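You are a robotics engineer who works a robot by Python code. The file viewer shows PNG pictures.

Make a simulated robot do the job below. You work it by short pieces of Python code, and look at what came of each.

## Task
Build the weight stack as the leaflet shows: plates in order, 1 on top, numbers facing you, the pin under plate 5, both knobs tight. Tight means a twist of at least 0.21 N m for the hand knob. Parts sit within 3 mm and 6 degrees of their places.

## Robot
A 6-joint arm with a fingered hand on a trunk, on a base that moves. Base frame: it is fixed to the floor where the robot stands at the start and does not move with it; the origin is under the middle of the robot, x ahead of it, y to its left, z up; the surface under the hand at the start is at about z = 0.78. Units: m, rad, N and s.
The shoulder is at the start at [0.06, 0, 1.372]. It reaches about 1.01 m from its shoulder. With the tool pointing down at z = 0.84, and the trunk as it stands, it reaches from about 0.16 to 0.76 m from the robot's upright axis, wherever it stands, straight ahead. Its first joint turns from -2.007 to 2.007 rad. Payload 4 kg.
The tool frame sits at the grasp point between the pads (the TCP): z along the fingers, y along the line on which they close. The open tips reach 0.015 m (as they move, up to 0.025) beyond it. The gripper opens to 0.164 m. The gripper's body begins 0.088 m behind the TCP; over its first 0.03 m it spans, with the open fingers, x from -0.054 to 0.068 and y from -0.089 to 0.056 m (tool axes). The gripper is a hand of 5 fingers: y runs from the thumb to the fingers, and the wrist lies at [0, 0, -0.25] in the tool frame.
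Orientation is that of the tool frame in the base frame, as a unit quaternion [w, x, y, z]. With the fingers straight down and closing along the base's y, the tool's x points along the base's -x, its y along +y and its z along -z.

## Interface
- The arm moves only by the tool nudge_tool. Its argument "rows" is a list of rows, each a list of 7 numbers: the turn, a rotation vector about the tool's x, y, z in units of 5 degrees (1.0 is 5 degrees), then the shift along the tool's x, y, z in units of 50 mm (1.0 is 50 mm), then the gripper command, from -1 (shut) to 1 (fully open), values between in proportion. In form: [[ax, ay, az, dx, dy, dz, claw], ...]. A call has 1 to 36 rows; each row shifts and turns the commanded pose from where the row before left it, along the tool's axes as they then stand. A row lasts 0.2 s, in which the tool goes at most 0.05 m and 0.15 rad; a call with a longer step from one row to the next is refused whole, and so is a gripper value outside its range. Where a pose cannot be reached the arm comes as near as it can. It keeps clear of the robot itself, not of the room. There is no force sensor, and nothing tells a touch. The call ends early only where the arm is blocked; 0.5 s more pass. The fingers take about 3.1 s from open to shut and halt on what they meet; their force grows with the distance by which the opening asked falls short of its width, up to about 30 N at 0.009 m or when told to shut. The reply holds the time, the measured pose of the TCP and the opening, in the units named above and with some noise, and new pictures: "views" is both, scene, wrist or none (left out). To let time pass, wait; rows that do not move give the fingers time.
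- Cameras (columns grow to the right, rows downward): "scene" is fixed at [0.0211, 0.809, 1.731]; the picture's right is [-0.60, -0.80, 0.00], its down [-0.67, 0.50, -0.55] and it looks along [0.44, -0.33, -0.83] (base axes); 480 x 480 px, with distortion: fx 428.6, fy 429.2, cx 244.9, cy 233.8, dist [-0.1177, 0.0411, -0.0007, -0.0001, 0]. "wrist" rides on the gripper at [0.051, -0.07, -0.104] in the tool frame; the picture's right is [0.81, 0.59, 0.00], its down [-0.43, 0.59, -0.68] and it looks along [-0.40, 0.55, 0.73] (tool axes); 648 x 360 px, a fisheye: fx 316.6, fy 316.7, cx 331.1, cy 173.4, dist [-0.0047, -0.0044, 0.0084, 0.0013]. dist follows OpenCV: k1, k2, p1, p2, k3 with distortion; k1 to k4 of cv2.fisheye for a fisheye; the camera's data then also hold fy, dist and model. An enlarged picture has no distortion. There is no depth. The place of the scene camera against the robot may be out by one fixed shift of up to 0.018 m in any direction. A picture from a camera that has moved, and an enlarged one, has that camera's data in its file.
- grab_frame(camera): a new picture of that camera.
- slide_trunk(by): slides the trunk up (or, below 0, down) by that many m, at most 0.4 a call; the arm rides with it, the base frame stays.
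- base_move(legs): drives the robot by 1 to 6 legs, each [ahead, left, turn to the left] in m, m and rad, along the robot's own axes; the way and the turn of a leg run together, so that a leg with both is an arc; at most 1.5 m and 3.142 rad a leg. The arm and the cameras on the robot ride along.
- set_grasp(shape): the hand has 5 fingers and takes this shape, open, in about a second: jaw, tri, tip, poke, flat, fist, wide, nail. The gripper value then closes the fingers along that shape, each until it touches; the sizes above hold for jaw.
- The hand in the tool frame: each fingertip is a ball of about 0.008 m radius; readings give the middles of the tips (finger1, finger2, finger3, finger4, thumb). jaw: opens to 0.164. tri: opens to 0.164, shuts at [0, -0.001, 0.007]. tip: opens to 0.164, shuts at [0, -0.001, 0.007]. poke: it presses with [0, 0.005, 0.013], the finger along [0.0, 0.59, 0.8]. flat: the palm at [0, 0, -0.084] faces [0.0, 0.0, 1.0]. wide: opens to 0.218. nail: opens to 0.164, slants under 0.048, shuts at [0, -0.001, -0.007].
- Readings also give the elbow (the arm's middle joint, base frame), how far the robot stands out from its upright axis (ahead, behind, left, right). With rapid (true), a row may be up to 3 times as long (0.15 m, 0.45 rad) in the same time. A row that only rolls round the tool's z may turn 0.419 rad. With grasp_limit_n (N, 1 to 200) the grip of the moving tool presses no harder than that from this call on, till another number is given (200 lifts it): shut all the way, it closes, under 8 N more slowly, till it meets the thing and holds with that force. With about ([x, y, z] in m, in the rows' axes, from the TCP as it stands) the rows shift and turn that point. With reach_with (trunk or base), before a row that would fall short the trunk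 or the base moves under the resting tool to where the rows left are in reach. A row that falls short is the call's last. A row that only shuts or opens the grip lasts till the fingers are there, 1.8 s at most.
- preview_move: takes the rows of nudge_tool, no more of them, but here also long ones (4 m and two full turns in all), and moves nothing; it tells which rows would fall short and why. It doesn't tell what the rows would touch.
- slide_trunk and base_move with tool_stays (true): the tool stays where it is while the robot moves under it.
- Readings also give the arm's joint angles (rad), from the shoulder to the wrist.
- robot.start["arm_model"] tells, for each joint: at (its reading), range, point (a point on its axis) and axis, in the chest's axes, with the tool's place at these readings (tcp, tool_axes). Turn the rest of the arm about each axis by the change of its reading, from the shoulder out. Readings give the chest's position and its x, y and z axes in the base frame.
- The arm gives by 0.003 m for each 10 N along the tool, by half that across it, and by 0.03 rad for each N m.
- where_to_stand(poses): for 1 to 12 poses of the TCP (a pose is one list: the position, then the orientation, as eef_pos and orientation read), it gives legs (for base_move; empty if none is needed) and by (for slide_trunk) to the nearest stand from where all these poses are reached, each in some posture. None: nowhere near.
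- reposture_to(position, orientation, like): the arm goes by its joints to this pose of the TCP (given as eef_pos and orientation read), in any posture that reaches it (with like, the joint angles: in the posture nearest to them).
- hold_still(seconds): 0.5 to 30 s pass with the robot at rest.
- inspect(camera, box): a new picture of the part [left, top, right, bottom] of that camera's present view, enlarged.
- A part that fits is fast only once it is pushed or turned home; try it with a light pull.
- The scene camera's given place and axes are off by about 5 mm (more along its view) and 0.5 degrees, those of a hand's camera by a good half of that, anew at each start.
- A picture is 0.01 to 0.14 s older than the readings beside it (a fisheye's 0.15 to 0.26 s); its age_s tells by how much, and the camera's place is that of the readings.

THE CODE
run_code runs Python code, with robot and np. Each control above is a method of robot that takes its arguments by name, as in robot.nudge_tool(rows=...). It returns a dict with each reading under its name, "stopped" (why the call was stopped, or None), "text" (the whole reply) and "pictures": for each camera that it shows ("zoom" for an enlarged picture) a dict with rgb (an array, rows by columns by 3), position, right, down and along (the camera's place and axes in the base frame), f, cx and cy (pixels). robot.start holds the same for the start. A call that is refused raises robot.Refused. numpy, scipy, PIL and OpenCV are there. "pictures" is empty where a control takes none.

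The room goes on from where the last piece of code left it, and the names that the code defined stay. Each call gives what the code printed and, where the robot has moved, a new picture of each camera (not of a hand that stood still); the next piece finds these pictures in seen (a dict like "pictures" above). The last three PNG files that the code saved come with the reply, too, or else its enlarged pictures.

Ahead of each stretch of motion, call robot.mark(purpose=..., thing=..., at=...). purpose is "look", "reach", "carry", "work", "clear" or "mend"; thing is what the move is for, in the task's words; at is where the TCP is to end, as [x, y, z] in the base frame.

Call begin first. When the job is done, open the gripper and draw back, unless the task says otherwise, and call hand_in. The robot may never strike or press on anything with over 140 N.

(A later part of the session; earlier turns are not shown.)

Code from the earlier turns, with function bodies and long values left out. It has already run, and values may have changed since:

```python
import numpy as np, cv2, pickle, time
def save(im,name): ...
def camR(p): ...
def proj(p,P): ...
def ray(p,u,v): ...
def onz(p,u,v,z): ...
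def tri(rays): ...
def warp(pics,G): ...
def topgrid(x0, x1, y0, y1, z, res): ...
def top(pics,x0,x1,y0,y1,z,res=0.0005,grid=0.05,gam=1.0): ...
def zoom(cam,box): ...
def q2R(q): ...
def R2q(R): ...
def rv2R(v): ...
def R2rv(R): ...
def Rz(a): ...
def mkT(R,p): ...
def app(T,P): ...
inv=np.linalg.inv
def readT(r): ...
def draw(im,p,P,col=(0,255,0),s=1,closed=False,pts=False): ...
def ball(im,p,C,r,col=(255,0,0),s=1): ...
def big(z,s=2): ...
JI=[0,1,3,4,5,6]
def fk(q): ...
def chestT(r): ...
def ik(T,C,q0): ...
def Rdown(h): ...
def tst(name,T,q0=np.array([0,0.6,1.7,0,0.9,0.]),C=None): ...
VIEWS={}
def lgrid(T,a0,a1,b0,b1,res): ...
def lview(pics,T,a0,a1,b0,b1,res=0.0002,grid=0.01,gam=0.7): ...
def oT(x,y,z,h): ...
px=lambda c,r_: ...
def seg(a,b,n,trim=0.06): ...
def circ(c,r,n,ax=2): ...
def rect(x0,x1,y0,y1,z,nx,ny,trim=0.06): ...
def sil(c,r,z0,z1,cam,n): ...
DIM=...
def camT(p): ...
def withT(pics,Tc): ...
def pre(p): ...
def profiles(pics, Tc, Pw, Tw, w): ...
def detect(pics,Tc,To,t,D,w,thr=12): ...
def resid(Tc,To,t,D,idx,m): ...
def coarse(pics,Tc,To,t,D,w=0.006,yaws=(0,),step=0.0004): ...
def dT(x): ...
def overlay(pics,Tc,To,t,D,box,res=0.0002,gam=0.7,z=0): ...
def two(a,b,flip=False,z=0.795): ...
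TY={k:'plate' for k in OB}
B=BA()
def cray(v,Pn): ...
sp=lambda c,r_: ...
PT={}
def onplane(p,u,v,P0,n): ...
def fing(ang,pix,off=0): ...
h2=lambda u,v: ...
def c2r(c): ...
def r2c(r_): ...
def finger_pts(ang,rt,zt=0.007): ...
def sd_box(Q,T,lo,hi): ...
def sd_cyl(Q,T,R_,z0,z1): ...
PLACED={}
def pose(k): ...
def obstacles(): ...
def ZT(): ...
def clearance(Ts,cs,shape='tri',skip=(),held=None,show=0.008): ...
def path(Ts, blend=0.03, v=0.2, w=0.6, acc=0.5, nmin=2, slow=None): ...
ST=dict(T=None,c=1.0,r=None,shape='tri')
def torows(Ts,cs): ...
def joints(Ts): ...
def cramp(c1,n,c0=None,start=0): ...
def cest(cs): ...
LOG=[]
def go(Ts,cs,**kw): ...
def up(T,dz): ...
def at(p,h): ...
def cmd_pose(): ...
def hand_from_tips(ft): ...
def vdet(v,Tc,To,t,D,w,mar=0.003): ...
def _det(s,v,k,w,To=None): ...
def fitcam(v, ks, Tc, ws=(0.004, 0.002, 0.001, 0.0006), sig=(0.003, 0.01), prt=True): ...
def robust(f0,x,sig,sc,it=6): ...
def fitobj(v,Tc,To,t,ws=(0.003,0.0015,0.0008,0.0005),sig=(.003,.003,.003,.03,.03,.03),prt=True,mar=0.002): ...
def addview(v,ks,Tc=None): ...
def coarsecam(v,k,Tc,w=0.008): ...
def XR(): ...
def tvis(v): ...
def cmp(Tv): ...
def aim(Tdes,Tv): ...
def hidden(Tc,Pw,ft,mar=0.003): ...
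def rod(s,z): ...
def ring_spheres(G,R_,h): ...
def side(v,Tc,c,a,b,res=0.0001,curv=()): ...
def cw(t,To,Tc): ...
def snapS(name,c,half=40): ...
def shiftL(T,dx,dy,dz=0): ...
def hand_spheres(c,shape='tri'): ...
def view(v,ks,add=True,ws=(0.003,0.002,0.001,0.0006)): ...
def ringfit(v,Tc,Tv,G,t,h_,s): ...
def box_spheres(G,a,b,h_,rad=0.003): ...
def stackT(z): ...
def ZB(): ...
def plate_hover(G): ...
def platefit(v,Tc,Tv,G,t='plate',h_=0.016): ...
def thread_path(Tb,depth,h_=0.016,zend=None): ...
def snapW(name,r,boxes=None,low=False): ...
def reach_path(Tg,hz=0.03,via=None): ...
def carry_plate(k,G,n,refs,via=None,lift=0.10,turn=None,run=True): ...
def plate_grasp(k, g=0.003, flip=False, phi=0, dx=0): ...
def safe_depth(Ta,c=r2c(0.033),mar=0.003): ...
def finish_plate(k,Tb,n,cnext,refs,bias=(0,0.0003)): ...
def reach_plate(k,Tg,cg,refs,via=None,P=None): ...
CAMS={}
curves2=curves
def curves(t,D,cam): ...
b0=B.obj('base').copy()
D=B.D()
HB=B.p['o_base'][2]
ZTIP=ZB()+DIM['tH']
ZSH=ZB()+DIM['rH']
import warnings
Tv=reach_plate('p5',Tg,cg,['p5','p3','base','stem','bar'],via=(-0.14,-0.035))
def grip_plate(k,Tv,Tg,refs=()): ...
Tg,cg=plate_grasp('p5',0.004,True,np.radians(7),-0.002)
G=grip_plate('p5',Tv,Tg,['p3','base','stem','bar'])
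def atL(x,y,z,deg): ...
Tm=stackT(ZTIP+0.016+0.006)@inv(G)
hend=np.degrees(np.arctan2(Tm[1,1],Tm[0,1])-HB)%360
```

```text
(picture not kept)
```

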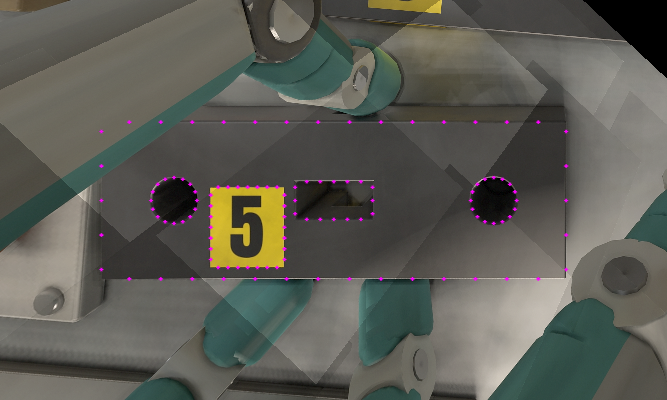

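```python
def carry_plate(k,G,n,refs,via=None,lift=0.10,turn=None,run=True,w=0.6):
    G=G.copy();G[1,3]-=0.0008
    Tm=stackT(ZTIP+0.016+0.006)@inv(G);Th=up(Tm,0.018)
    d=app(inv(B.obj('base')),ST['T'][:3,3]);u=np.array([d[0],d[1]]);u=u/np.linalg.norm(u)
    T1=up(ST['T'],lift);T2=shiftL(Th,*(via if via is not None else 0.085*u),0.0)
    W=[ST['T'],T1,T2,Th,Tm] if turn is None else [ST['T']]+turn+[Th,Tm]
    P=path(W,0.035,acc=0.4,w=w,slow=[(0,0.006,0.03),(-0.02,0,0.06)])
    PLACED[k]=stackT(ZB()+0.018+0.016*n)
    clearance(P,[r2c(0.036)]*len(P),'held',held=box_spheres(G,.07,.0235,.016),show=0.012)
    if not run: clearance(P,[r2c(0.036)]*len(P),'tri',show=0.012);joints(P);print(robot.preview_move(rows=torows(P,[-1]*len(P))[:36])['text']);return
    robot.mark(purpose='carry',thing='plate '+k[1],at=[float(a) for a in (Th[0,3],Th[1,3],max(ZTIP-0.065,ZB()+0.018+0.016*n))])
    r=go(P+[Tm,Tm],-1.0)
    V=snapW('h'+k,r);Tc,Tv=view('h'+k,refs,add=False)
    return platefit('h'+k,Tc,Tv,G)
turn=[up(ST['T'],0.06),atL(-0.195,-0.06,0.93,22),atL(-0.18,-0.06,1.0,65),atL(-0.14,-0.045,ZTIP+0.045,105),atL(-0.05,-0.015,ZTIP+0.042,152)]
carry_plate('p5',G,4,[],turn=turn,run=False,w=0.7)
```

```text
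clear: base/f4 5.6@0, table/held 5.6@0, tipL/held 6.0@27, tipR/held 6.0@27, table/f2 7.2@0, table/f3 7.2@0, table/th 7.2@0, table/f1 8.7@0, table/f4 8.7@0 (28 rows)
clear: table/f2 7.2@0, table/f3 7.2@0, table/th 7.2@0, p7/f4 11.5@0, p6/f4 11.9@0 (28 rows)
q min [-0.39  0.45  1.5  -0.    0.66 -2.99] max [-0.03  0.98  1.71  0.    1.03  0.36] end [-0.03  0.52  1.63  0.    0.99 -2.99] err 0.0000 step 0.17
every row is in reach
fingertips at the last pose, as now bent (base frame): [[0.612, 0.432, 1.039], [0.536, 0.514, 1.023], [0.524, 0.546, 1.024], [0.565, 0.65, 1.041], [0.592, 0.541, 1.025]]
at 84 s; pictures: scene, wrist
```

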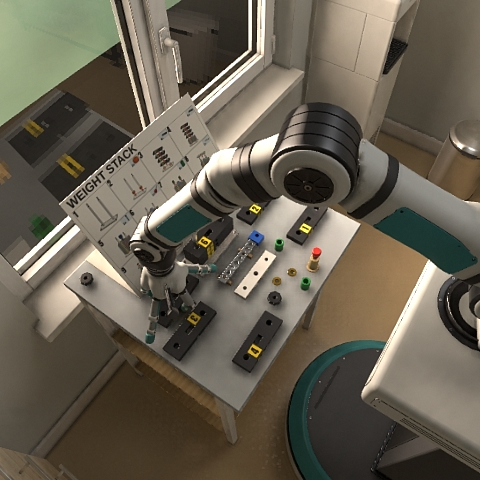

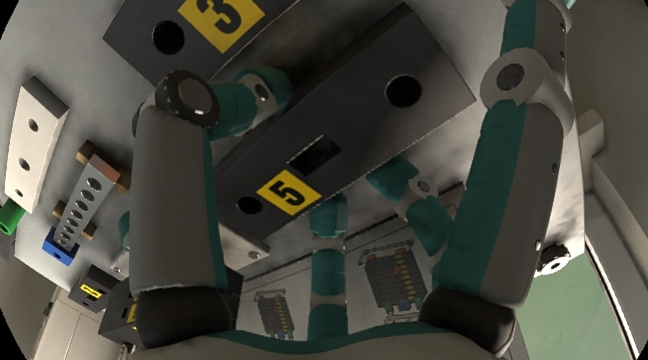

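```python
def carry_plate(k,G,n,refs,via=None,lift=0.10,turn=None,run=True,w=0.6,gap=0.007):
    G=G.copy();G[1,3]-=0.0008
    Tm=stackT(ZTIP+0.016+gap)@inv(G);Th=up(Tm,0.024-gap)
    d=app(inv(B.obj('base')),ST['T'][:3,3]);u=np.array([d[0],d[1]]);u=u/np.linalg.norm(u)
    T1=up(ST['T'],lift);T2=shiftL(Th,*(via if via is not None else 0.085*u),0.0)
    W=[ST['T'],T1,T2,Th,Tm] if turn is None else [ST['T']]+turn+[Th,Tm]
    P=path(W,0.035,acc=0.4,w=w,slow=[(0,0.006,0.03),(-0.02,0,0.06)])
    PLACED[k]=stackT(ZB()+0.018+0.016*n)
    clearance(P,[r2c(0.036)]*len(P),'held',held=box_spheres(G,.07,.0235,.016),show=0.012 if not run else 0.006)
    if not run: clearance(P,[r2c(0.036)]*len(P),'tri',show=0.012);joints(P);return
    robot.mark(purpose='carry',thing='plate '+k[1],at=[float(a) for a in (Th[0,3],Th[1,3],max(ZTIP-0.065,ZB()+0.018+0.016*n))])
    r=go(P+[Tm,Tm],-1.0);print(r['fingertips'],r['joint angles'])
    V=snapW('h'+k,r);Tc,Tv=view('h'+k,refs,add=False)
    To=coarse(V['pics'],Tc,Tv@G,'plate',B.D(),0.003,np.radians(np.arange(-4,4.1,1)))
    return platefit('h'+k,Tc,Tv,inv(Tv)@To)
Tb,G2=carry_plate('p5',G,4,['p3','p4','base','stem','bar','kn1'],turn=turn,w=0.7,gap=0.010)
```

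```text
clear: base/f4 5.6@0, table/held 5.6@0 (28 rows)
t 90.2 pos [0.5538, 0.5325, 1.0338] off(tool) mm [-0.  -0.3  0.8] mrad [2. 1. 1.] w 0.0501 stopped None
[[0.096, -0.0312, 0.0028], [0.0118, 0.0197, 0.0057], [-0.0151, 0.0195, 0.0046], [-0.0888, -0.0289, 0.0045], [-0.0005, -0.0377, 0.0062]] [-0.024, 0.503, 0.0, 1.641, 0.005, 0.997, -2.993]
cam fit hp5 [ 0.5 -2.8  0.4 -3.1  2.  -0.6] n 102 med 0.12
seen-cmd (tool) mm [ 1.5 -3.   1.9] mrad [-1.   0.5 -1.5] | read-cmd [-0.  -0.3  0.8] [2. 1. 1.]
obj fit plate [ -1.1   0.3  -0.7 -11.8 -94.6 -28.5] +- [0.2 0.2 0.4 6.8 4.1 2.9] n 94 med 0.08
G [-0.0047 -0.0082  0.001 ] rel: holes L,R at bottom [array([1.73, 7.7 , 2.77]), array([ 1.  ,  0.18, 11.89])] rot mrad [-15.2 -94.7 -79.3]
at 90 s; pictures: scene, wrist, a.png
```

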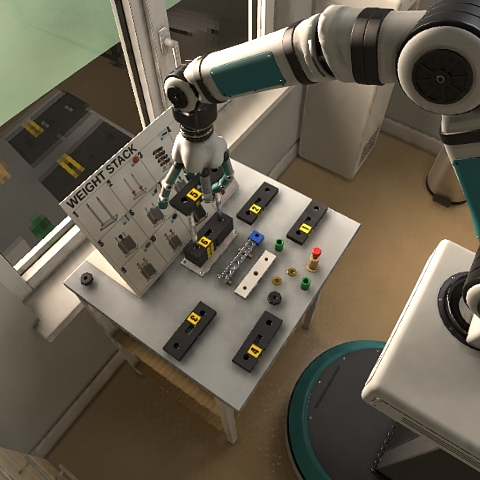

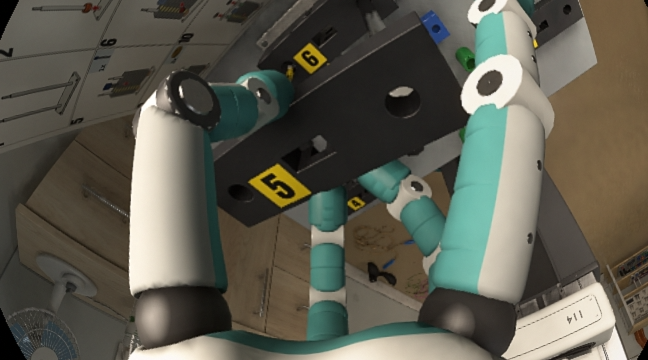

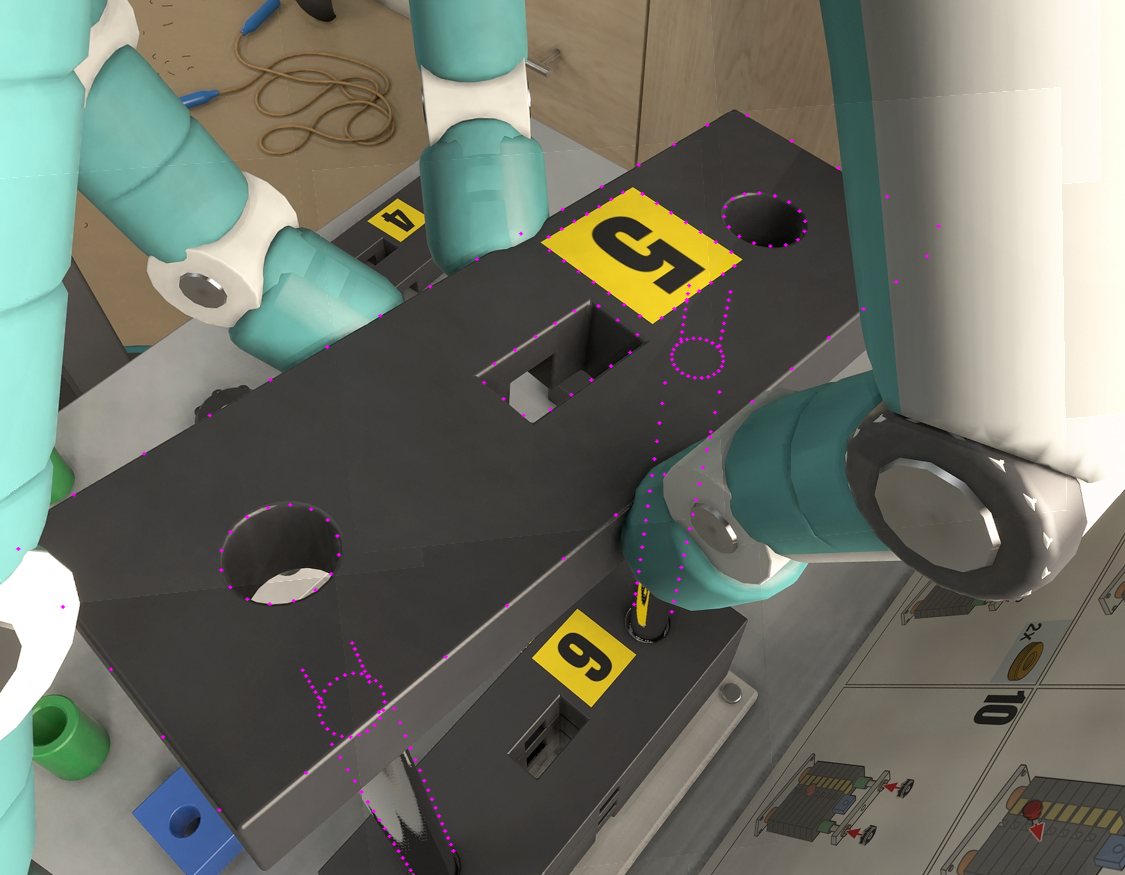

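```python
OCC={}
def vdet(v,Tc,To,t,D,w,mar=0.003):
    idx,m=detect(VIEWS[v]['pics'],Tc,To,t,D,w)
    Pl,_=curves(t,D,app(inv(To),Tc[:3,3]));Pw=app(To,Pl[idx]);h=np.zeros(len(idx),bool)
    if not v.startswith('S'): h=hidden(Tc,Pw,VIEWS[v]['r']['fingertips'],mar)
    for (Tq,lo,hi) in OCC.get(v,[]):
        if np.linalg.norm((Tq-To)[:3,3])<0.01: continue
        o=app(inv(Tq),Tc[:3,3]);d=app(inv(Tq),Pw)-o;t0=(np.array(lo)-0.002-o)/d;t1=(np.array(hi)+0.002-o)/d
        a=np.minimum(t0,t1).max(1);b=np.maximum(t0,t1).min(1);h|=(a<b)&(a<0.97)&(b>0)
    return idx[~h],m[~h]
PB=([-.07,-.0235,-.016],[.07,.0235,0])
OCC['hp5']=[(Tb,)+PB,(PLACED['p6'],[-.07,-.0235,-.048],[.07,.0235,0])]
Tc,Tv=view('hp5',['p6','p1','p4','base','stem','sl1','rods'],add=False,ws=(0.004,0.003,0.002,0.001,0.0006));print(robust.sd)
Tb,G2=platefit('hp5',Tc,Tv,G2)
snapS('Sa',Tb[:3,3],50);Ts_=B.cam('S0');Tbs=B.obj('base')
Tbs_=fitobj('Sa',Ts_,Tb,'plate',ws=(0.002,0.001,0.0006),sig=(.002,.002,.002,.01,.01,.01))
save(side('Sa',Ts_,Tb[:3,3]-[0,0,0.01],0.08,0.07,res=0.00016,curv=[cw('rods',Tbs,Ts_),cw('plate',Tb,Ts_)]),'b.png')
Ta=stackT(ZTIP+0.016+0.005)@inv(Tb)@ST['T'];joints([Ta]);joints([up(Ta,-0.08)])
```

```text
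cam fit hp5 [-1.  -2.1 -0.8 -2.6  3.7  1. ] n 175 med 0.13
seen-cmd (tool) mm [ 0.8 -4.1  0.6] mrad [-2.   2.7 -1.4] | read-cmd [-0.  -0.3  0.8] [2. 1. 1.]
[0.0003 0.0003 0.0002 0.0008 0.0008 0.0006]
obj fit plate [-0.   0.   0.  -0.  -0.5  0.3] +- [0.2 0.2 0.3 6.9 4.  2.7] n 94 med 0.08
G [-0.0047 -0.0082  0.001 ] rel: holes L,R at bottom [array([1.21, 8.78, 3.97]), array([ 0.46,  1.29, 13.34])] rot mrad [-16.4 -97.2 -79.1]
obj fit plate [-0.4 -1.   0.  -4.8  0.6 -3. ] +- [0.5 0.8 1.2 5.2 4.6 2.9] n 94 med 0.08
q min [-0.04  0.49  1.67  0.02  0.96 -3.  ] max [-0.04  0.49  1.67  0.02  0.96 -3.  ] end [-0.04  0.49  1.67  0.02  0.96 -3.  ] err 0.0277 step 0
q min [-0.04  0.62  1.7   0.01  0.8  -3.  ] max [-0.04  0.62  1.7   0.01  0.8  -3.  ] end [-0.04  0.62  1.7   0.01  0.8  -3.  ] err 0.0283 step 0
at 90 s; pictures: a.png, b.png
```

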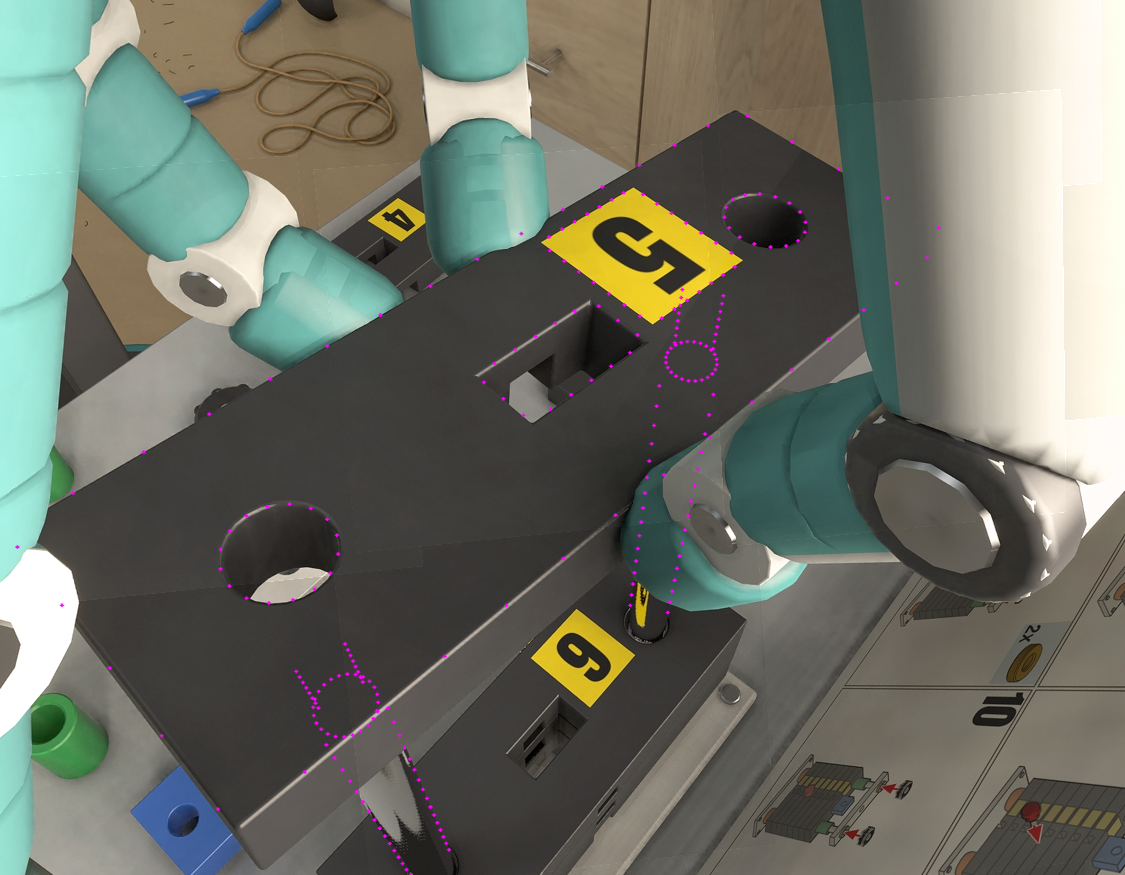

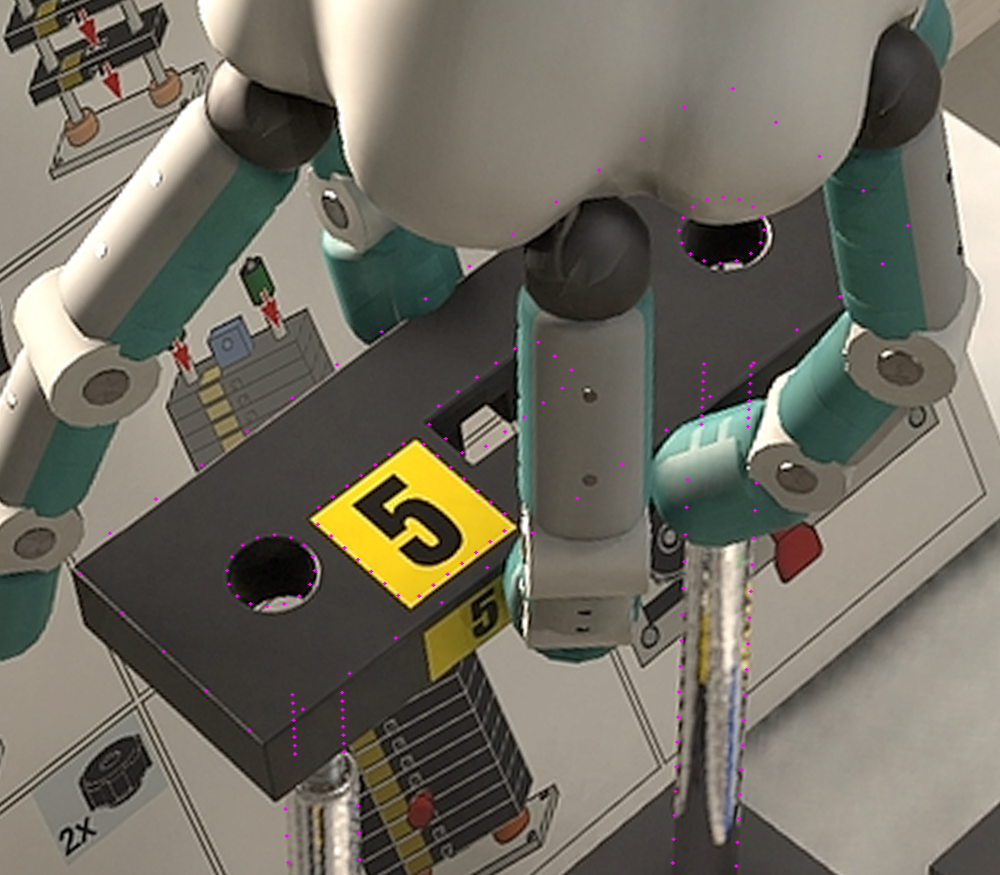

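```python
B.pri['v_hp5']=(np.zeros(6),np.array([.0007]*3+[.002]*3))
for k in('p1','p4','base','stem','sl1','rods'): B.obs['hp5',k]=vdet('hp5',Tc,B.obj(k),TY[k],B.D(),0.0006)
robot.mark(purpose='mend',thing='plate 5',at=[float(a) for a in up(ST['T'],0.008)[:3,3]])
r=go(path([ST['T'],up(ST['T'],0.008)],v=0.05),-1.0)
r=robot.base_move(legs=[[0,-0.09,0]],tool_stays=True);print(r['text']);ST['r']=r
Tc_,e=cmd_pose();print(e,(inv(ST['T'])@Tc_)[:3,3],R2rv((inv(ST['T'])@Tc_)[:3,:3]))
ST['T']=Tc_
V=snapW('hp5b',r);OCC['hp5b']=[(up(Tb,0.008),)+PB,OCC['hp5'][1]]
Tc,Tv=view('hp5b',['p6','p1','p4','base','stem','sl1','rods'],add=False,ws=(0.004,0.003,0.002,0.001,0.0006))
Tb,G2=platefit('hp5b',Tc,Tv,G2)
Ta=stackT(ZTIP+0.016+0.005)@inv(Tb)@ST['T'];joints([Ta]);joints([up(Ta,-0.08)])
```

```text
t 91.0 pos [0.554, 0.5325, 1.0426] off(tool) mm [ 0.  -0.5  0. ] mrad [2. 1. 1.] w 0.0502 stopped None
time: 93.5
eef_pos: [0.552, 0.5355, 1.0438]
orientation: [-0.001, 0.776, -0.631, -0.001]
gripper_width: 0.0509
shape: tri
fingertips: [[0.096, -0.0312, 0.0028], [0.0118, 0.0197, 0.0057], [-0.0162, 0.0204, 0.0049], [-0.0888, -0.0289, 0.0045], [-0.0005, -0.0377, 0.0062]]
joint angles: [-0.182, 0.515, 0.0, 1.597, 0.003, 1.026, -2.836]
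elbow: [0.2302, 0.3536, 1.468]
trunk travel left (down, up): [-0.71, 0.28]
robot x, y, heading: [-0.0031, 0.2311, 0.332]
stands out: [0.717, 0.324, 0.308, 0.308]
chest position: [-0.0044, 0.2326, 1.1825]
chest axes: [[0.9453, 0.3261, -0.0023], [-0.3261, 0.9453, -0.0016], [0.0016, 0.0023, 1.0]]
0.0012766354333577645 [-0.0021  0.0003 -0.0005] [0.0004 0.0018 0.0007]
cam fit hp5b [ -1.8  -4.9  -4.2 -11.3   5.8  -0. ] n 187 med 0.14
seen-cmd (tool) mm [ 2.2 -5.8  0.5] mrad [-10.4  -2.9  -3.5] | read-cmd [-1.2  0.5 -0.7] [ 2. -1. -0.]
obj fit plate [-0.1 -0.1 -0.   0.4 -5.1 -3.8] +- [0.2 0.2 0.3 6.8 4.1 2.8] n 95 med 0.08
G [-0.0047 -0.0081  0.001 ] rel: holes L,R at bottom [array([ 0.59, 10.14, 12.45]), array([-0.19,  2.49, 21.92])] rot mrad [-23.6 -97.9 -81.1]
q min [-0.15  0.5   1.66  0.11  0.95 -3.  ] max [-0.15  0.5   1.66  0.11  0.95 -3.  ] end [-0.15  0.5   1.66  0.11  0.95 -3.  ] err 0.0031 step 0
q min [-0.15  0.62  1.69  0.11  0.79 -3.  ] max [-0.15  0.62  1.69  0.11  0.79 -3.  ] end [-0.15  0.62  1.69  0.11  0.79 -3.  ] err 0.0063 step 0
at 94 s; pictures: scene, wrist, a.png
```

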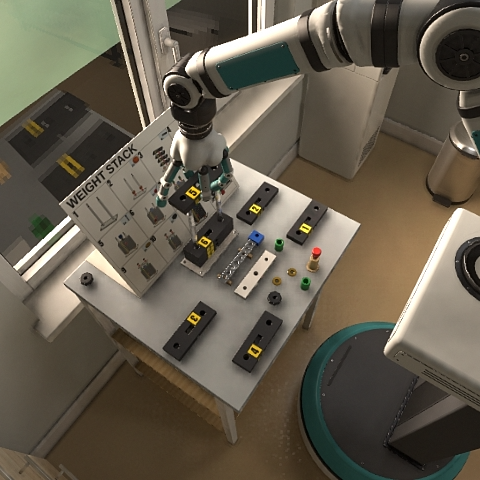

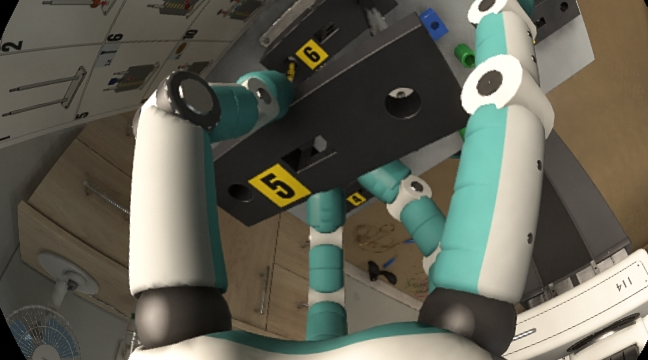

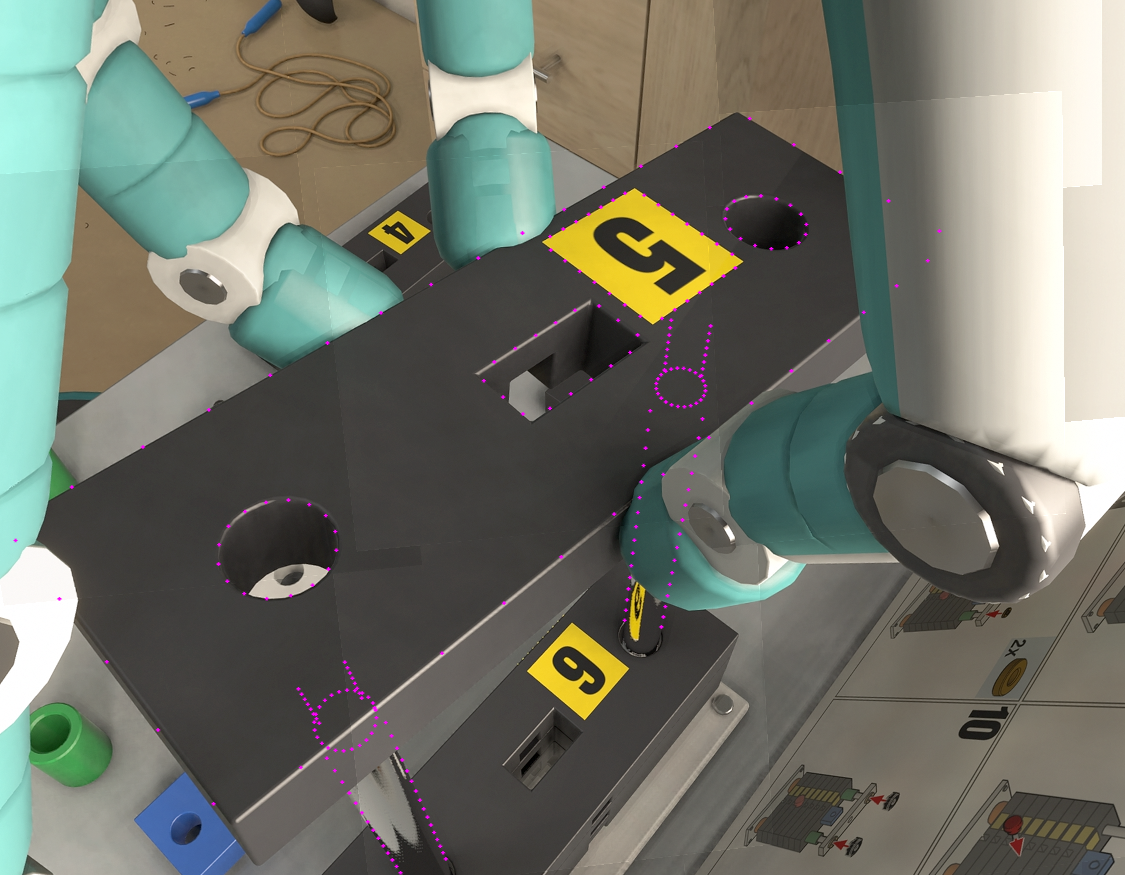

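```python
C=chestT(r);q0=np.array(r['joint angles'])[JI]
for dy in(0.03,0.045,0.06):
    C2=C.copy();C2[:3,3]-=C[:3,1]*dy
    for T in(Ta,up(Ta,-0.09)): print(dy,*ik(T,C2,q0))
    for n,p,h in [('p4',B.obj('p4')[:3,3],19),('p3',B.obj('p3')[:3,3],199),('p1',B.obj('p1')[:3,3],19),('sl2',B.obj('sl2')[:3,3],19),('sl2hi',B.obj('sl2')[:3,3]+[0,0,.1],19),('pin',PT['pin']+[0,0,.05],19)]:
        tst(n,at(p,np.radians(h)),np.array([0,0.6,1.7,0,0.9,0. if h<90 else -2.6]),C2)
```

```text
0.03 [-0.1944  0.5138  1.6429  0.1161  0.9492 -2.9673] 3.3952594541110034e-08
0.03 [-0.1942  0.6531  1.6751  0.1345  0.7789 -2.9957] 1.0312661329175357e-06
p4 [-0.69  0.75  2.07 -0.    0.33  0.69] 0.0
p3 [-0.62  0.98  1.52 -0.    0.64 -2.52] 0.0
p1 [ 0.17  0.72  2.14 -0.    0.28 -0.17] 0.0
sl2 [-0.29  0.6   2.39 -0.01  0.16  0.3 ] 0.0
sl2hi [-0.29  0.27  2.45 -0.    0.42  0.3 ] 0.0
pin [-0.11  0.28  2.46 -0.    0.4   0.11] 0.0
0.045 [-0.2202  0.5216  1.6306  0.1147  0.9511 -2.9404] 1.473507865793208e-07
0.045 [-0.2201  0.6601  1.6629  0.1327  0.7816 -2.9681] 4.3328122061429466e-07
p4 [-0.71  0.76  2.04 -0.    0.35  0.72] 0.0
p3 [-0.64  1.    1.48 -0.    0.66 -2.5 ] 0.0
p1 [ 0.14  0.71  2.15 -0.    0.28 -0.13] 0.0
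sl2 [-0.34  0.6   2.37 -0.01  0.17  0.34] 0.0
sl2hi [-0.34  0.28  2.44 -0.    0.43  0.34] 0.0
pin [-0.16  0.29  2.45 -0.    0.4   0.16] 0.0
0.06 [-0.2458  0.5304  1.6168  0.1132  0.9537 -2.9135] 6.048849546661705e-10
0.06 [-0.2456  0.668   1.6491  0.1307  0.785  -2.9407] 2.2748246214609546e-10
p4 [-0.74  0.77  2.   -0.    0.37  0.74] 0.0
p3 [-0.66  1.02  1.44 -0.    0.68 -2.48] 0.0
p1 [ 0.1   0.71  2.15 -0.    0.28 -0.1 ] 0.0
sl2 [-0.38  0.6   2.36 -0.01  0.18  0.39] 0.0
sl2hi [-0.38  0.29  2.42 -0.    0.43  0.38] 0.0
pin [-0.2   0.29  2.44 -0.    0.41  0.2 ] 0.0
at 94 s; pictures: none, as the robot has not moved
```

```python
r=robot.base_move(legs=[[0,-0.055,0]],tool_stays=True);ST['r']=r;print(r['eef_pos'],r['joint angles'],r['robot x, y, heading'])
Tc_,e=cmd_pose();print(e,(inv(ST['T'])@Tc_)[:3,3],R2rv((inv(ST['T'])@Tc_)[:3,:3]))
# target from the earlier at-rest measurement of the same grip (view hp5)
Tc,Tv=fitcam('hp5',['p6','p1','p4','base','stem','sl1','rods'],B.cam('hp5'),ws=(0.004,0.003,0.002,0.001,0.0006)),None
Tv=Tc@inv(XR());Tcmd_old=[T for T,rr in LOG if rr['time']==90.2][0]
Ta=shiftL(stackT(ZTIP+0.016+0.007),0,0.0007)@inv(Tv@G2)@Tcmd_old
ST['T']=Tc_;P=path([ST['T'],Ta],v=0.05,w=0.25);joints(P)
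robot.mark(purpose='carry',thing='plate 5',at=[float(a) for a in (Ta[0,3],Ta[1,3],ZTIP-0.06)])
r=go(P+[Ta,Ta],-1.0);print(r['fingertips'])
V=snapW('hp5c',r);OCC['hp5c']=[(stackT(ZTIP+0.023),)+PB,OCC['hp5'][1]]
Tc,Tv=view('hp5c',['p6','p1','p4','base','stem','sl1','rods'],add=False,ws=(0.005,0.004,0.003,0.002,0.001,0.0006))
Tb,G2=platefit('hp5c',Tc,Tv,G2)
snapS('Sa',Tb[:3,3],50);Ts_=B.cam('S0');Tbs=B.obj('base')
Tbs_=fitobj('Sa',Ts_,Tb,'plate',ws=(0.002,0.001,0.0006),sig=(.002,.002,.002,.01,.01,.01))
save(side('Sa',Ts_,Tb[:3,3]-[0,0,0.01],0.08,0.07,res=0.00016,curv=[cw('rods',Tbs,Ts_),cw('plate',Tb,Ts_)]),'b.png')
```

```text
[0.5516, 0.5357, 1.0437] [-0.274, 0.546, 0.0, 1.546, 0.003, 1.044, -2.744] [0.0123, 0.1773, 0.332]
0.001328229661053948 [-0.0008  0.0006  0.0004] [ 0.0021 -0.0006 -0.0002]
cam fit hp5 [-1.  -2.1 -0.8 -2.6  3.7  1. ] n 175 med 0.13
q min [-0.26  0.53  1.56  0.04  0.97 -2.94] max [-0.23  0.55  1.61  0.12  1.02 -2.8 ] end [-0.23  0.53  1.61  0.12  0.97 -2.94] err 0.0000 step 0.07
t 96.8 pos [0.5503, 0.5295, 1.0322] off(tool) mm [-0.2 -0.4  0.4] mrad [-0.  1. -1.] w 0.0499 stopped None
[[0.096, -0.0312, 0.0028], [0.0132, 0.0193, 0.0064], [-0.0171, 0.0208, 0.0067], [-0.0888, -0.0289, 0.0045], [0.0009, -0.0369, 0.0061]]
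cam fit hp5c [-2.5 -4.1 -1.8 -6.2  4.5 -0.4] n 190 med 0.14
seen-cmd (tool) mm [ 1.5 -5.3  1.1] mrad [-9.  -2.4 -3.9] | read-cmd [-0.2 -0.4  0.4] [-0.  1. -1.]
obj fit plate [ -0.1  -0.3  -0.6   9.6 -19.5   2.3] +- [0.2 0.2 0.3 6.4 3.9 2.8] n 96 med 0.07
G [-0.0047 -0.0078  0.0016] rel: holes L,R at bottom [array([0.79, 1.36, 5.17]), array([0.78, 1.9 , 6.53])] rot mrad [  3.1 -14.2   5.7]
obj fit plate [-0.3 -1.7  0.1  3.7  2.3 -3.9] +- [0.8 0.7 1.3 5.3 4.  2.6] n 95 med 0.09
at 97 s; pictures: scene, wrist, a.png, b.png
```

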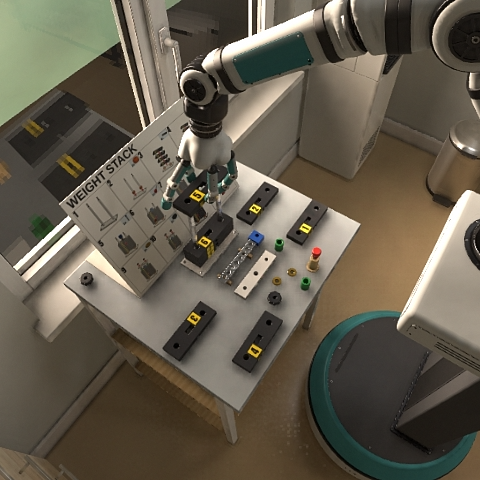

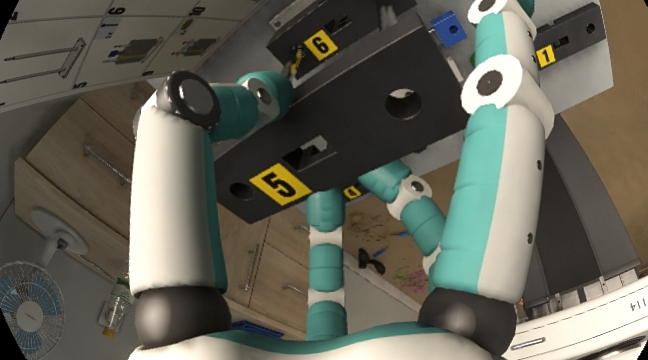

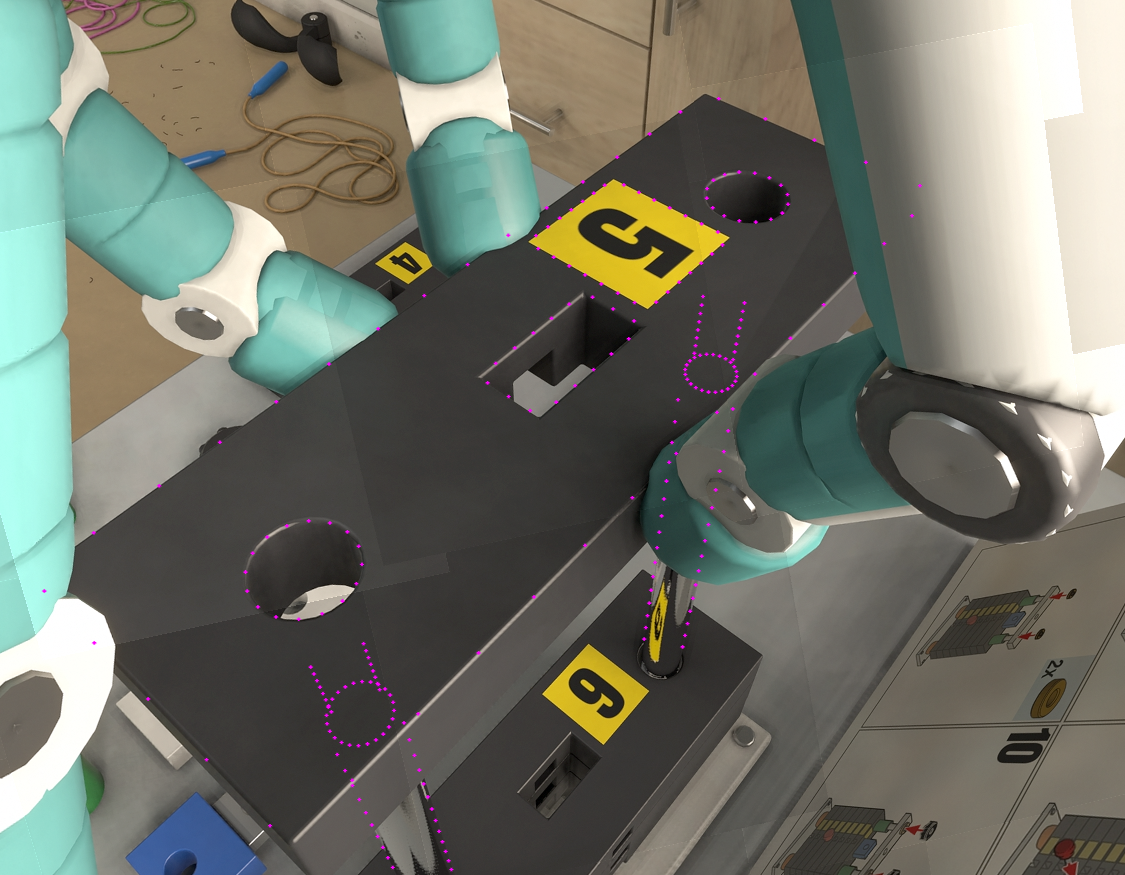

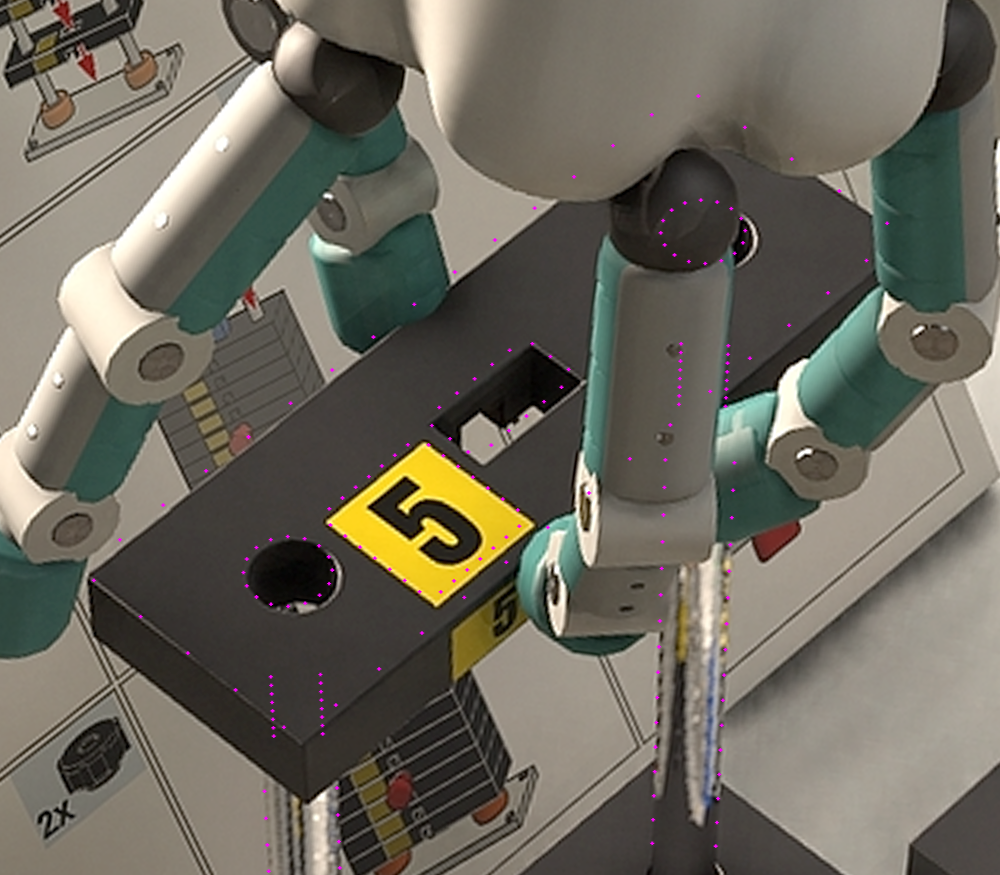

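```python
for k,n in(('p8',1),('p7',2),('p6',3)):
    L=inv(B.obj('base'))@PLACED[k];PLACED[k]=B.obj('base')@mkT(Rz(R2rv(L[:3,:3])[2]),[L[0,3]+0.0001,L[1,3]+0.0002,0.018+0.016*n])
Tc=fitcam('hp5c',['p6','p1','p4','base','stem','sl1','rods'],B.cam('hp5c'),ws=(0.005,0.004,0.003,0.002,0.001,0.0006),sig=(0.003,0.002));Tv=Tc@inv(XR())
Tb,G2=platefit('hp5c',Tc,Tv,G2)
Tbm=Tb.copy();Tbm[:3,3]=0.5*(Tb[:3,3]+Tbs_[:3,3]);print(app(inv(B.obj('base')),Tbm[:3,3])*1000)
Ta=stackT(ZTIP+0.016+0.002)@inv(Tbm)@ST['T'];Tm=up(Ta,-0.020)
r=go(path([ST['T'],Ta,Tm],0.004,v=0.05)+[Tm,Tm],-1.0)
V=snapW('mp5',r);OCC['mp5']=[(stackT(ZTIP-0.002),)+PB,(PLACED['p6'],[-.07,-.0235,-.048],[.07,.0235,0])]
B.addview('mp5');Tc=fitcam('mp5',['p6','p1','p4','base','stem','sl1','rods'],B.cam('mp5'),ws=(0.005,0.004,0.003,0.002,0.001,0.0006),sig=(0.003,0.002));Tv=Tc@inv(XR());cmp(Tv)
Tb,G2=platefit('mp5',Tc,Tv,G2)
def tipview(v,Tc,Tb,name='b.png'):
    ims=[]
    for s in(-1,1):
        Tp=rod(s,ZTIP);im=lview(withT(VIEWS[v]['pics'],Tc),Tp,-.012,.012,-.012,.012,0.00005,grid=0.002,gam=0.9);cv2.circle(im,(240,240),62,(255,0,0),1);ims.append(im)
    save(np.hstack(ims),name)
tipview('mp5',Tc,Tb)
```

```text
cam fit hp5c [-1.9 -3.2 -1.3 -1.6  1.5  1.6] n 188 med 0.13
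obj fit plate [ 0.   0.   0.   0.3 -0.2  0.1] +- [0.2 0.2 0.3 6.4 3.9 2.8] n 96 med 0.07
G [-0.0047 -0.0078  0.0016] rel: holes L,R at bottom [array([0.69, 1.13, 4.98]), array([0.67, 1.3 , 6.57])] rot mrad [  7.2 -16.5   1.8]
[  0.3269   0.4704 243.1569]
t 98.0 pos [0.5494, 0.5294, 1.0073] off(tool) mm [ 0.  -0.   1.4] mrad [ 0. -3. -4.] w 0.0507 stopped None
cam fit mp5 [-1.1 -2.8 -1.  -3.1  2.8  3.2] n 167 med 0.15
seen-cmd (tool) mm [ 1.9 -4.4  1.4] mrad [-3.8 -0.5 -2.1] | read-cmd [ 0.  -0.   1.4] [ 0. -3. -4.]
obj fit plate [ 0.1  0.  -0.  -5.5 12.4  2.8] +- [0.2 0.2 0.3 6.4 3.9 2.7] n 95 med 0.09
G [-0.0047 -0.0079  0.0016] rel: holes L,R at bottom [array([  0.49,  -0.1 , -17.82]), array([  0.48,   0.32, -19.03])] rot mrad [-4.4 12.5  4.4]
at 98 s; pictures: scene, wrist, a.png, b.png
```

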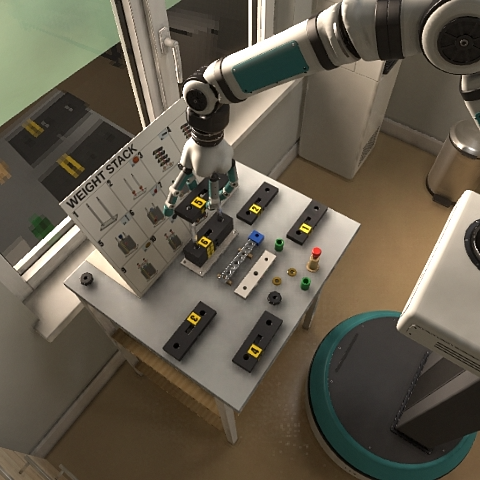

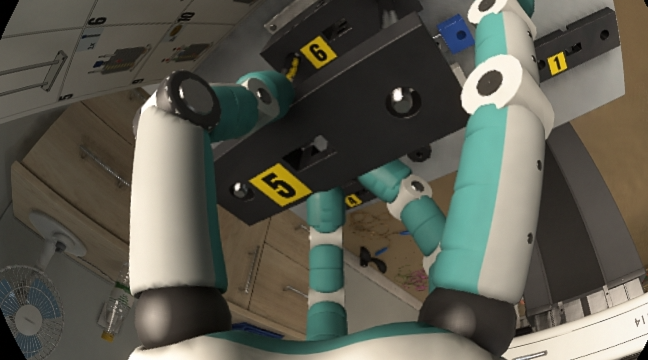

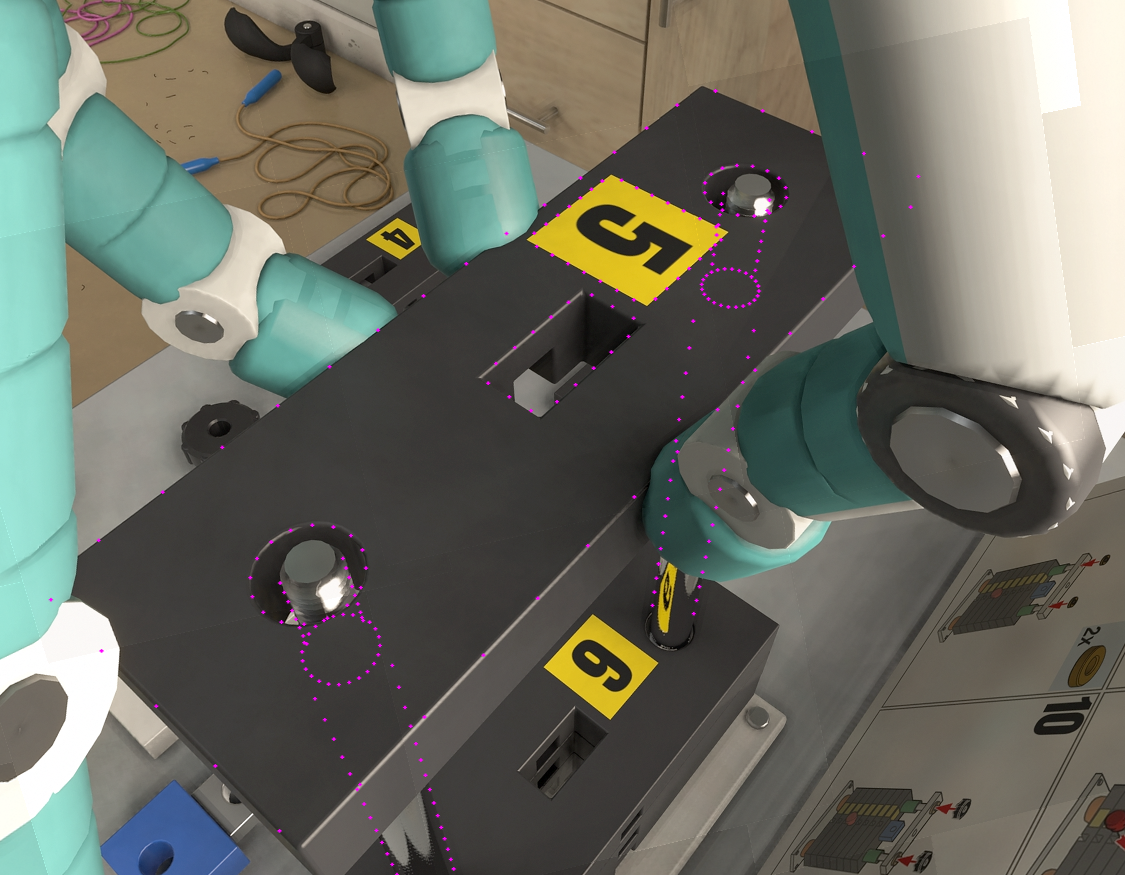

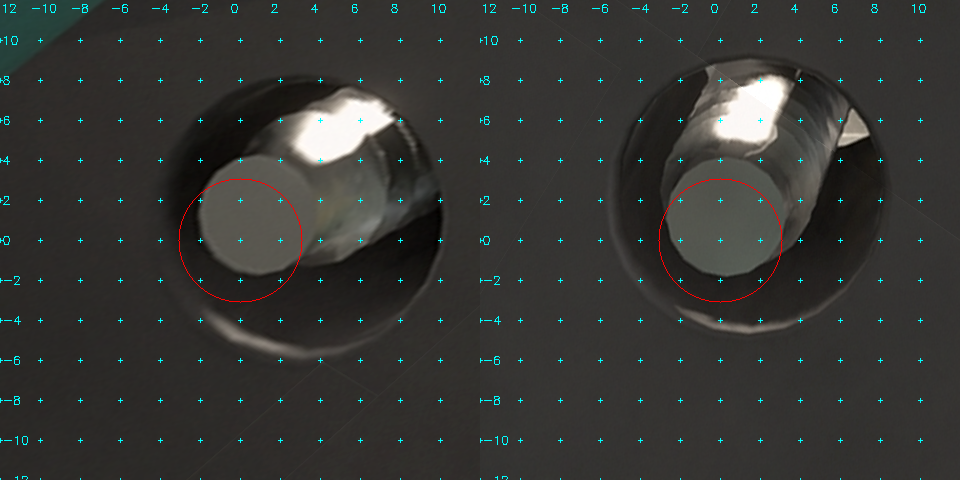

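```python
def finish_plate(k,Tb,n,cnext,refs,bias=(-0.0001,-0.0002)):
    Ta=shiftL(stackT(Tb[2,3]-0.002),*bias)@inv(Tb)@ST['T']
    depth=safe_depth(Ta,mar=0.001);zrest=ZB()+0.018+0.016*n;d0=Tb[2,3]-0.016-ZSH
    Te=Ta.copy();Te[2,3]=max(ZTIP-depth,Ta[2,3]-(Tb[2,3]-0.002-zrest)+0.0005);print('depth',depth,'left to slide',Tb[2,3]-0.002-zrest-(Ta[2,3]-Te[2,3]))
    P=path([ST['T'],Ta,Te],0.003,v=0.1,slow=[(0.0,0.006,0.04),(max(d0-0.003,0),d0+0.007,0.035)]+([(-0.008,0,0.03)] if Te[2,3]>ZTIP-depth else []))
    joints(P)
    r=go(P,-1.0)
    T1=Te.copy();T1[2,3]=ZTIP+0.04
    robot.mark(purpose='clear',thing='plate '+k[1],at=[float(a) for a in T1[:3,3]])
    r=go([ST['T']],cnext)
    V=snapW('r'+k,r);OCC['r'+k]=[(stackT(zrest),[-.07,-.0235,-.016*n],[.07,.0235,0])]
    B.addview('r'+k);Tc=fitcam('r'+k,refs+['rodtop'],B.cam('r'+k),ws=(0.005,0.003,0.002,0.001,0.0006),sig=(0.003,0.003));cmp(Tc@inv(XR()))
    Tb=fitobj('r'+k,Tc,stackT(zrest),'plate',sig=(.003,.003,.003,.003,.003,.03));L=inv(B.obj('base'))@Tb;print('rests at',(L[:3,3]*1000).round(2),(R2rv(L[:3,:3])*1000).round(1),'expected z',18+16*n)
    save(side('r'+k,Tc,Tb[:3,3],0.09,0.07,res=0.00025,curv=[cw('plate',Tb,Tc)]),'b.png')
    assert abs(Tb[2,3]-zrest)<0.0025
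    PLACED[k]=B.obj('base')@mkT(Rz(R2rv(L[:3,:3])[2]),[L[0,3],L[1,3],0.018+0.016*n])
    return Tc
Tg,cg=plate_grasp('p4',0.004)
Tc=finish_plate('p5',Tb,4,cg,['p1','p4','p3','stem','sl1','bar','kn1'],bias=(0.0002,0.0007))
```

```text
depth 0.05799999999999998 left to slide 0.0785690106271103
q min [-0.23  0.58  1.62  0.13  0.82 -2.96] max [-0.23  0.66  1.64  0.14  0.91 -2.94] end [-0.23  0.66  1.64  0.14  0.82 -2.96] err 0.0000 step 0.04
t 99.5 pos [0.5497, 0.5309, 0.9486] off(tool) mm [-0.7 -0.2  1.8] mrad [-0.  1. -2.] w 0.0507 stopped None
t 101.0 pos [0.5501, 0.5307, 0.949] off(tool) mm [-0.4 -0.6  1.4] mrad [ 3. -1. -3.] w 0.0645 stopped None
cam fit rp5 [-0.7 -1.4 -2.3  1.2  1.6  0.7] n 397 med 0.14
seen-cmd (tool) mm [ 1.4 -3.5  0.6] mrad [ 1.7  0.1 -2.4] | read-cmd [-0.4 -0.6  1.4] [ 3. -1. -3.]
obj fit plate [ 0.   0.6  1.3 -0.1 -0.1 -3.3] +- [0.1 0.1 0.3 2.9 2.8 1.9] n 72 med 0.08
rests at [ 0.02  0.6  83.25] [-0.1 -0.1 -3.3] expected z 82
at 101 s; pictures: scene, wrist, a.png, b.png
```

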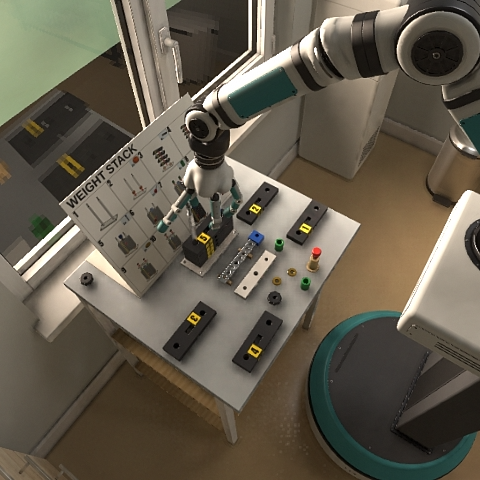

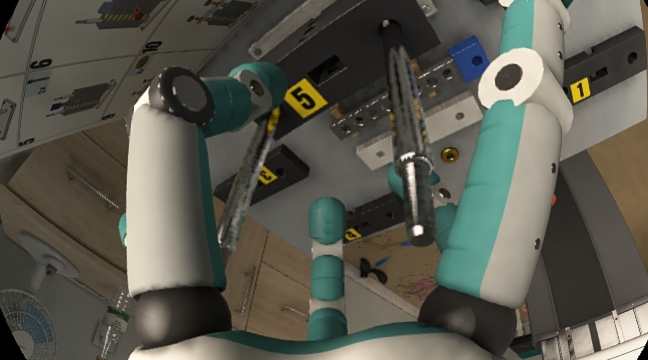

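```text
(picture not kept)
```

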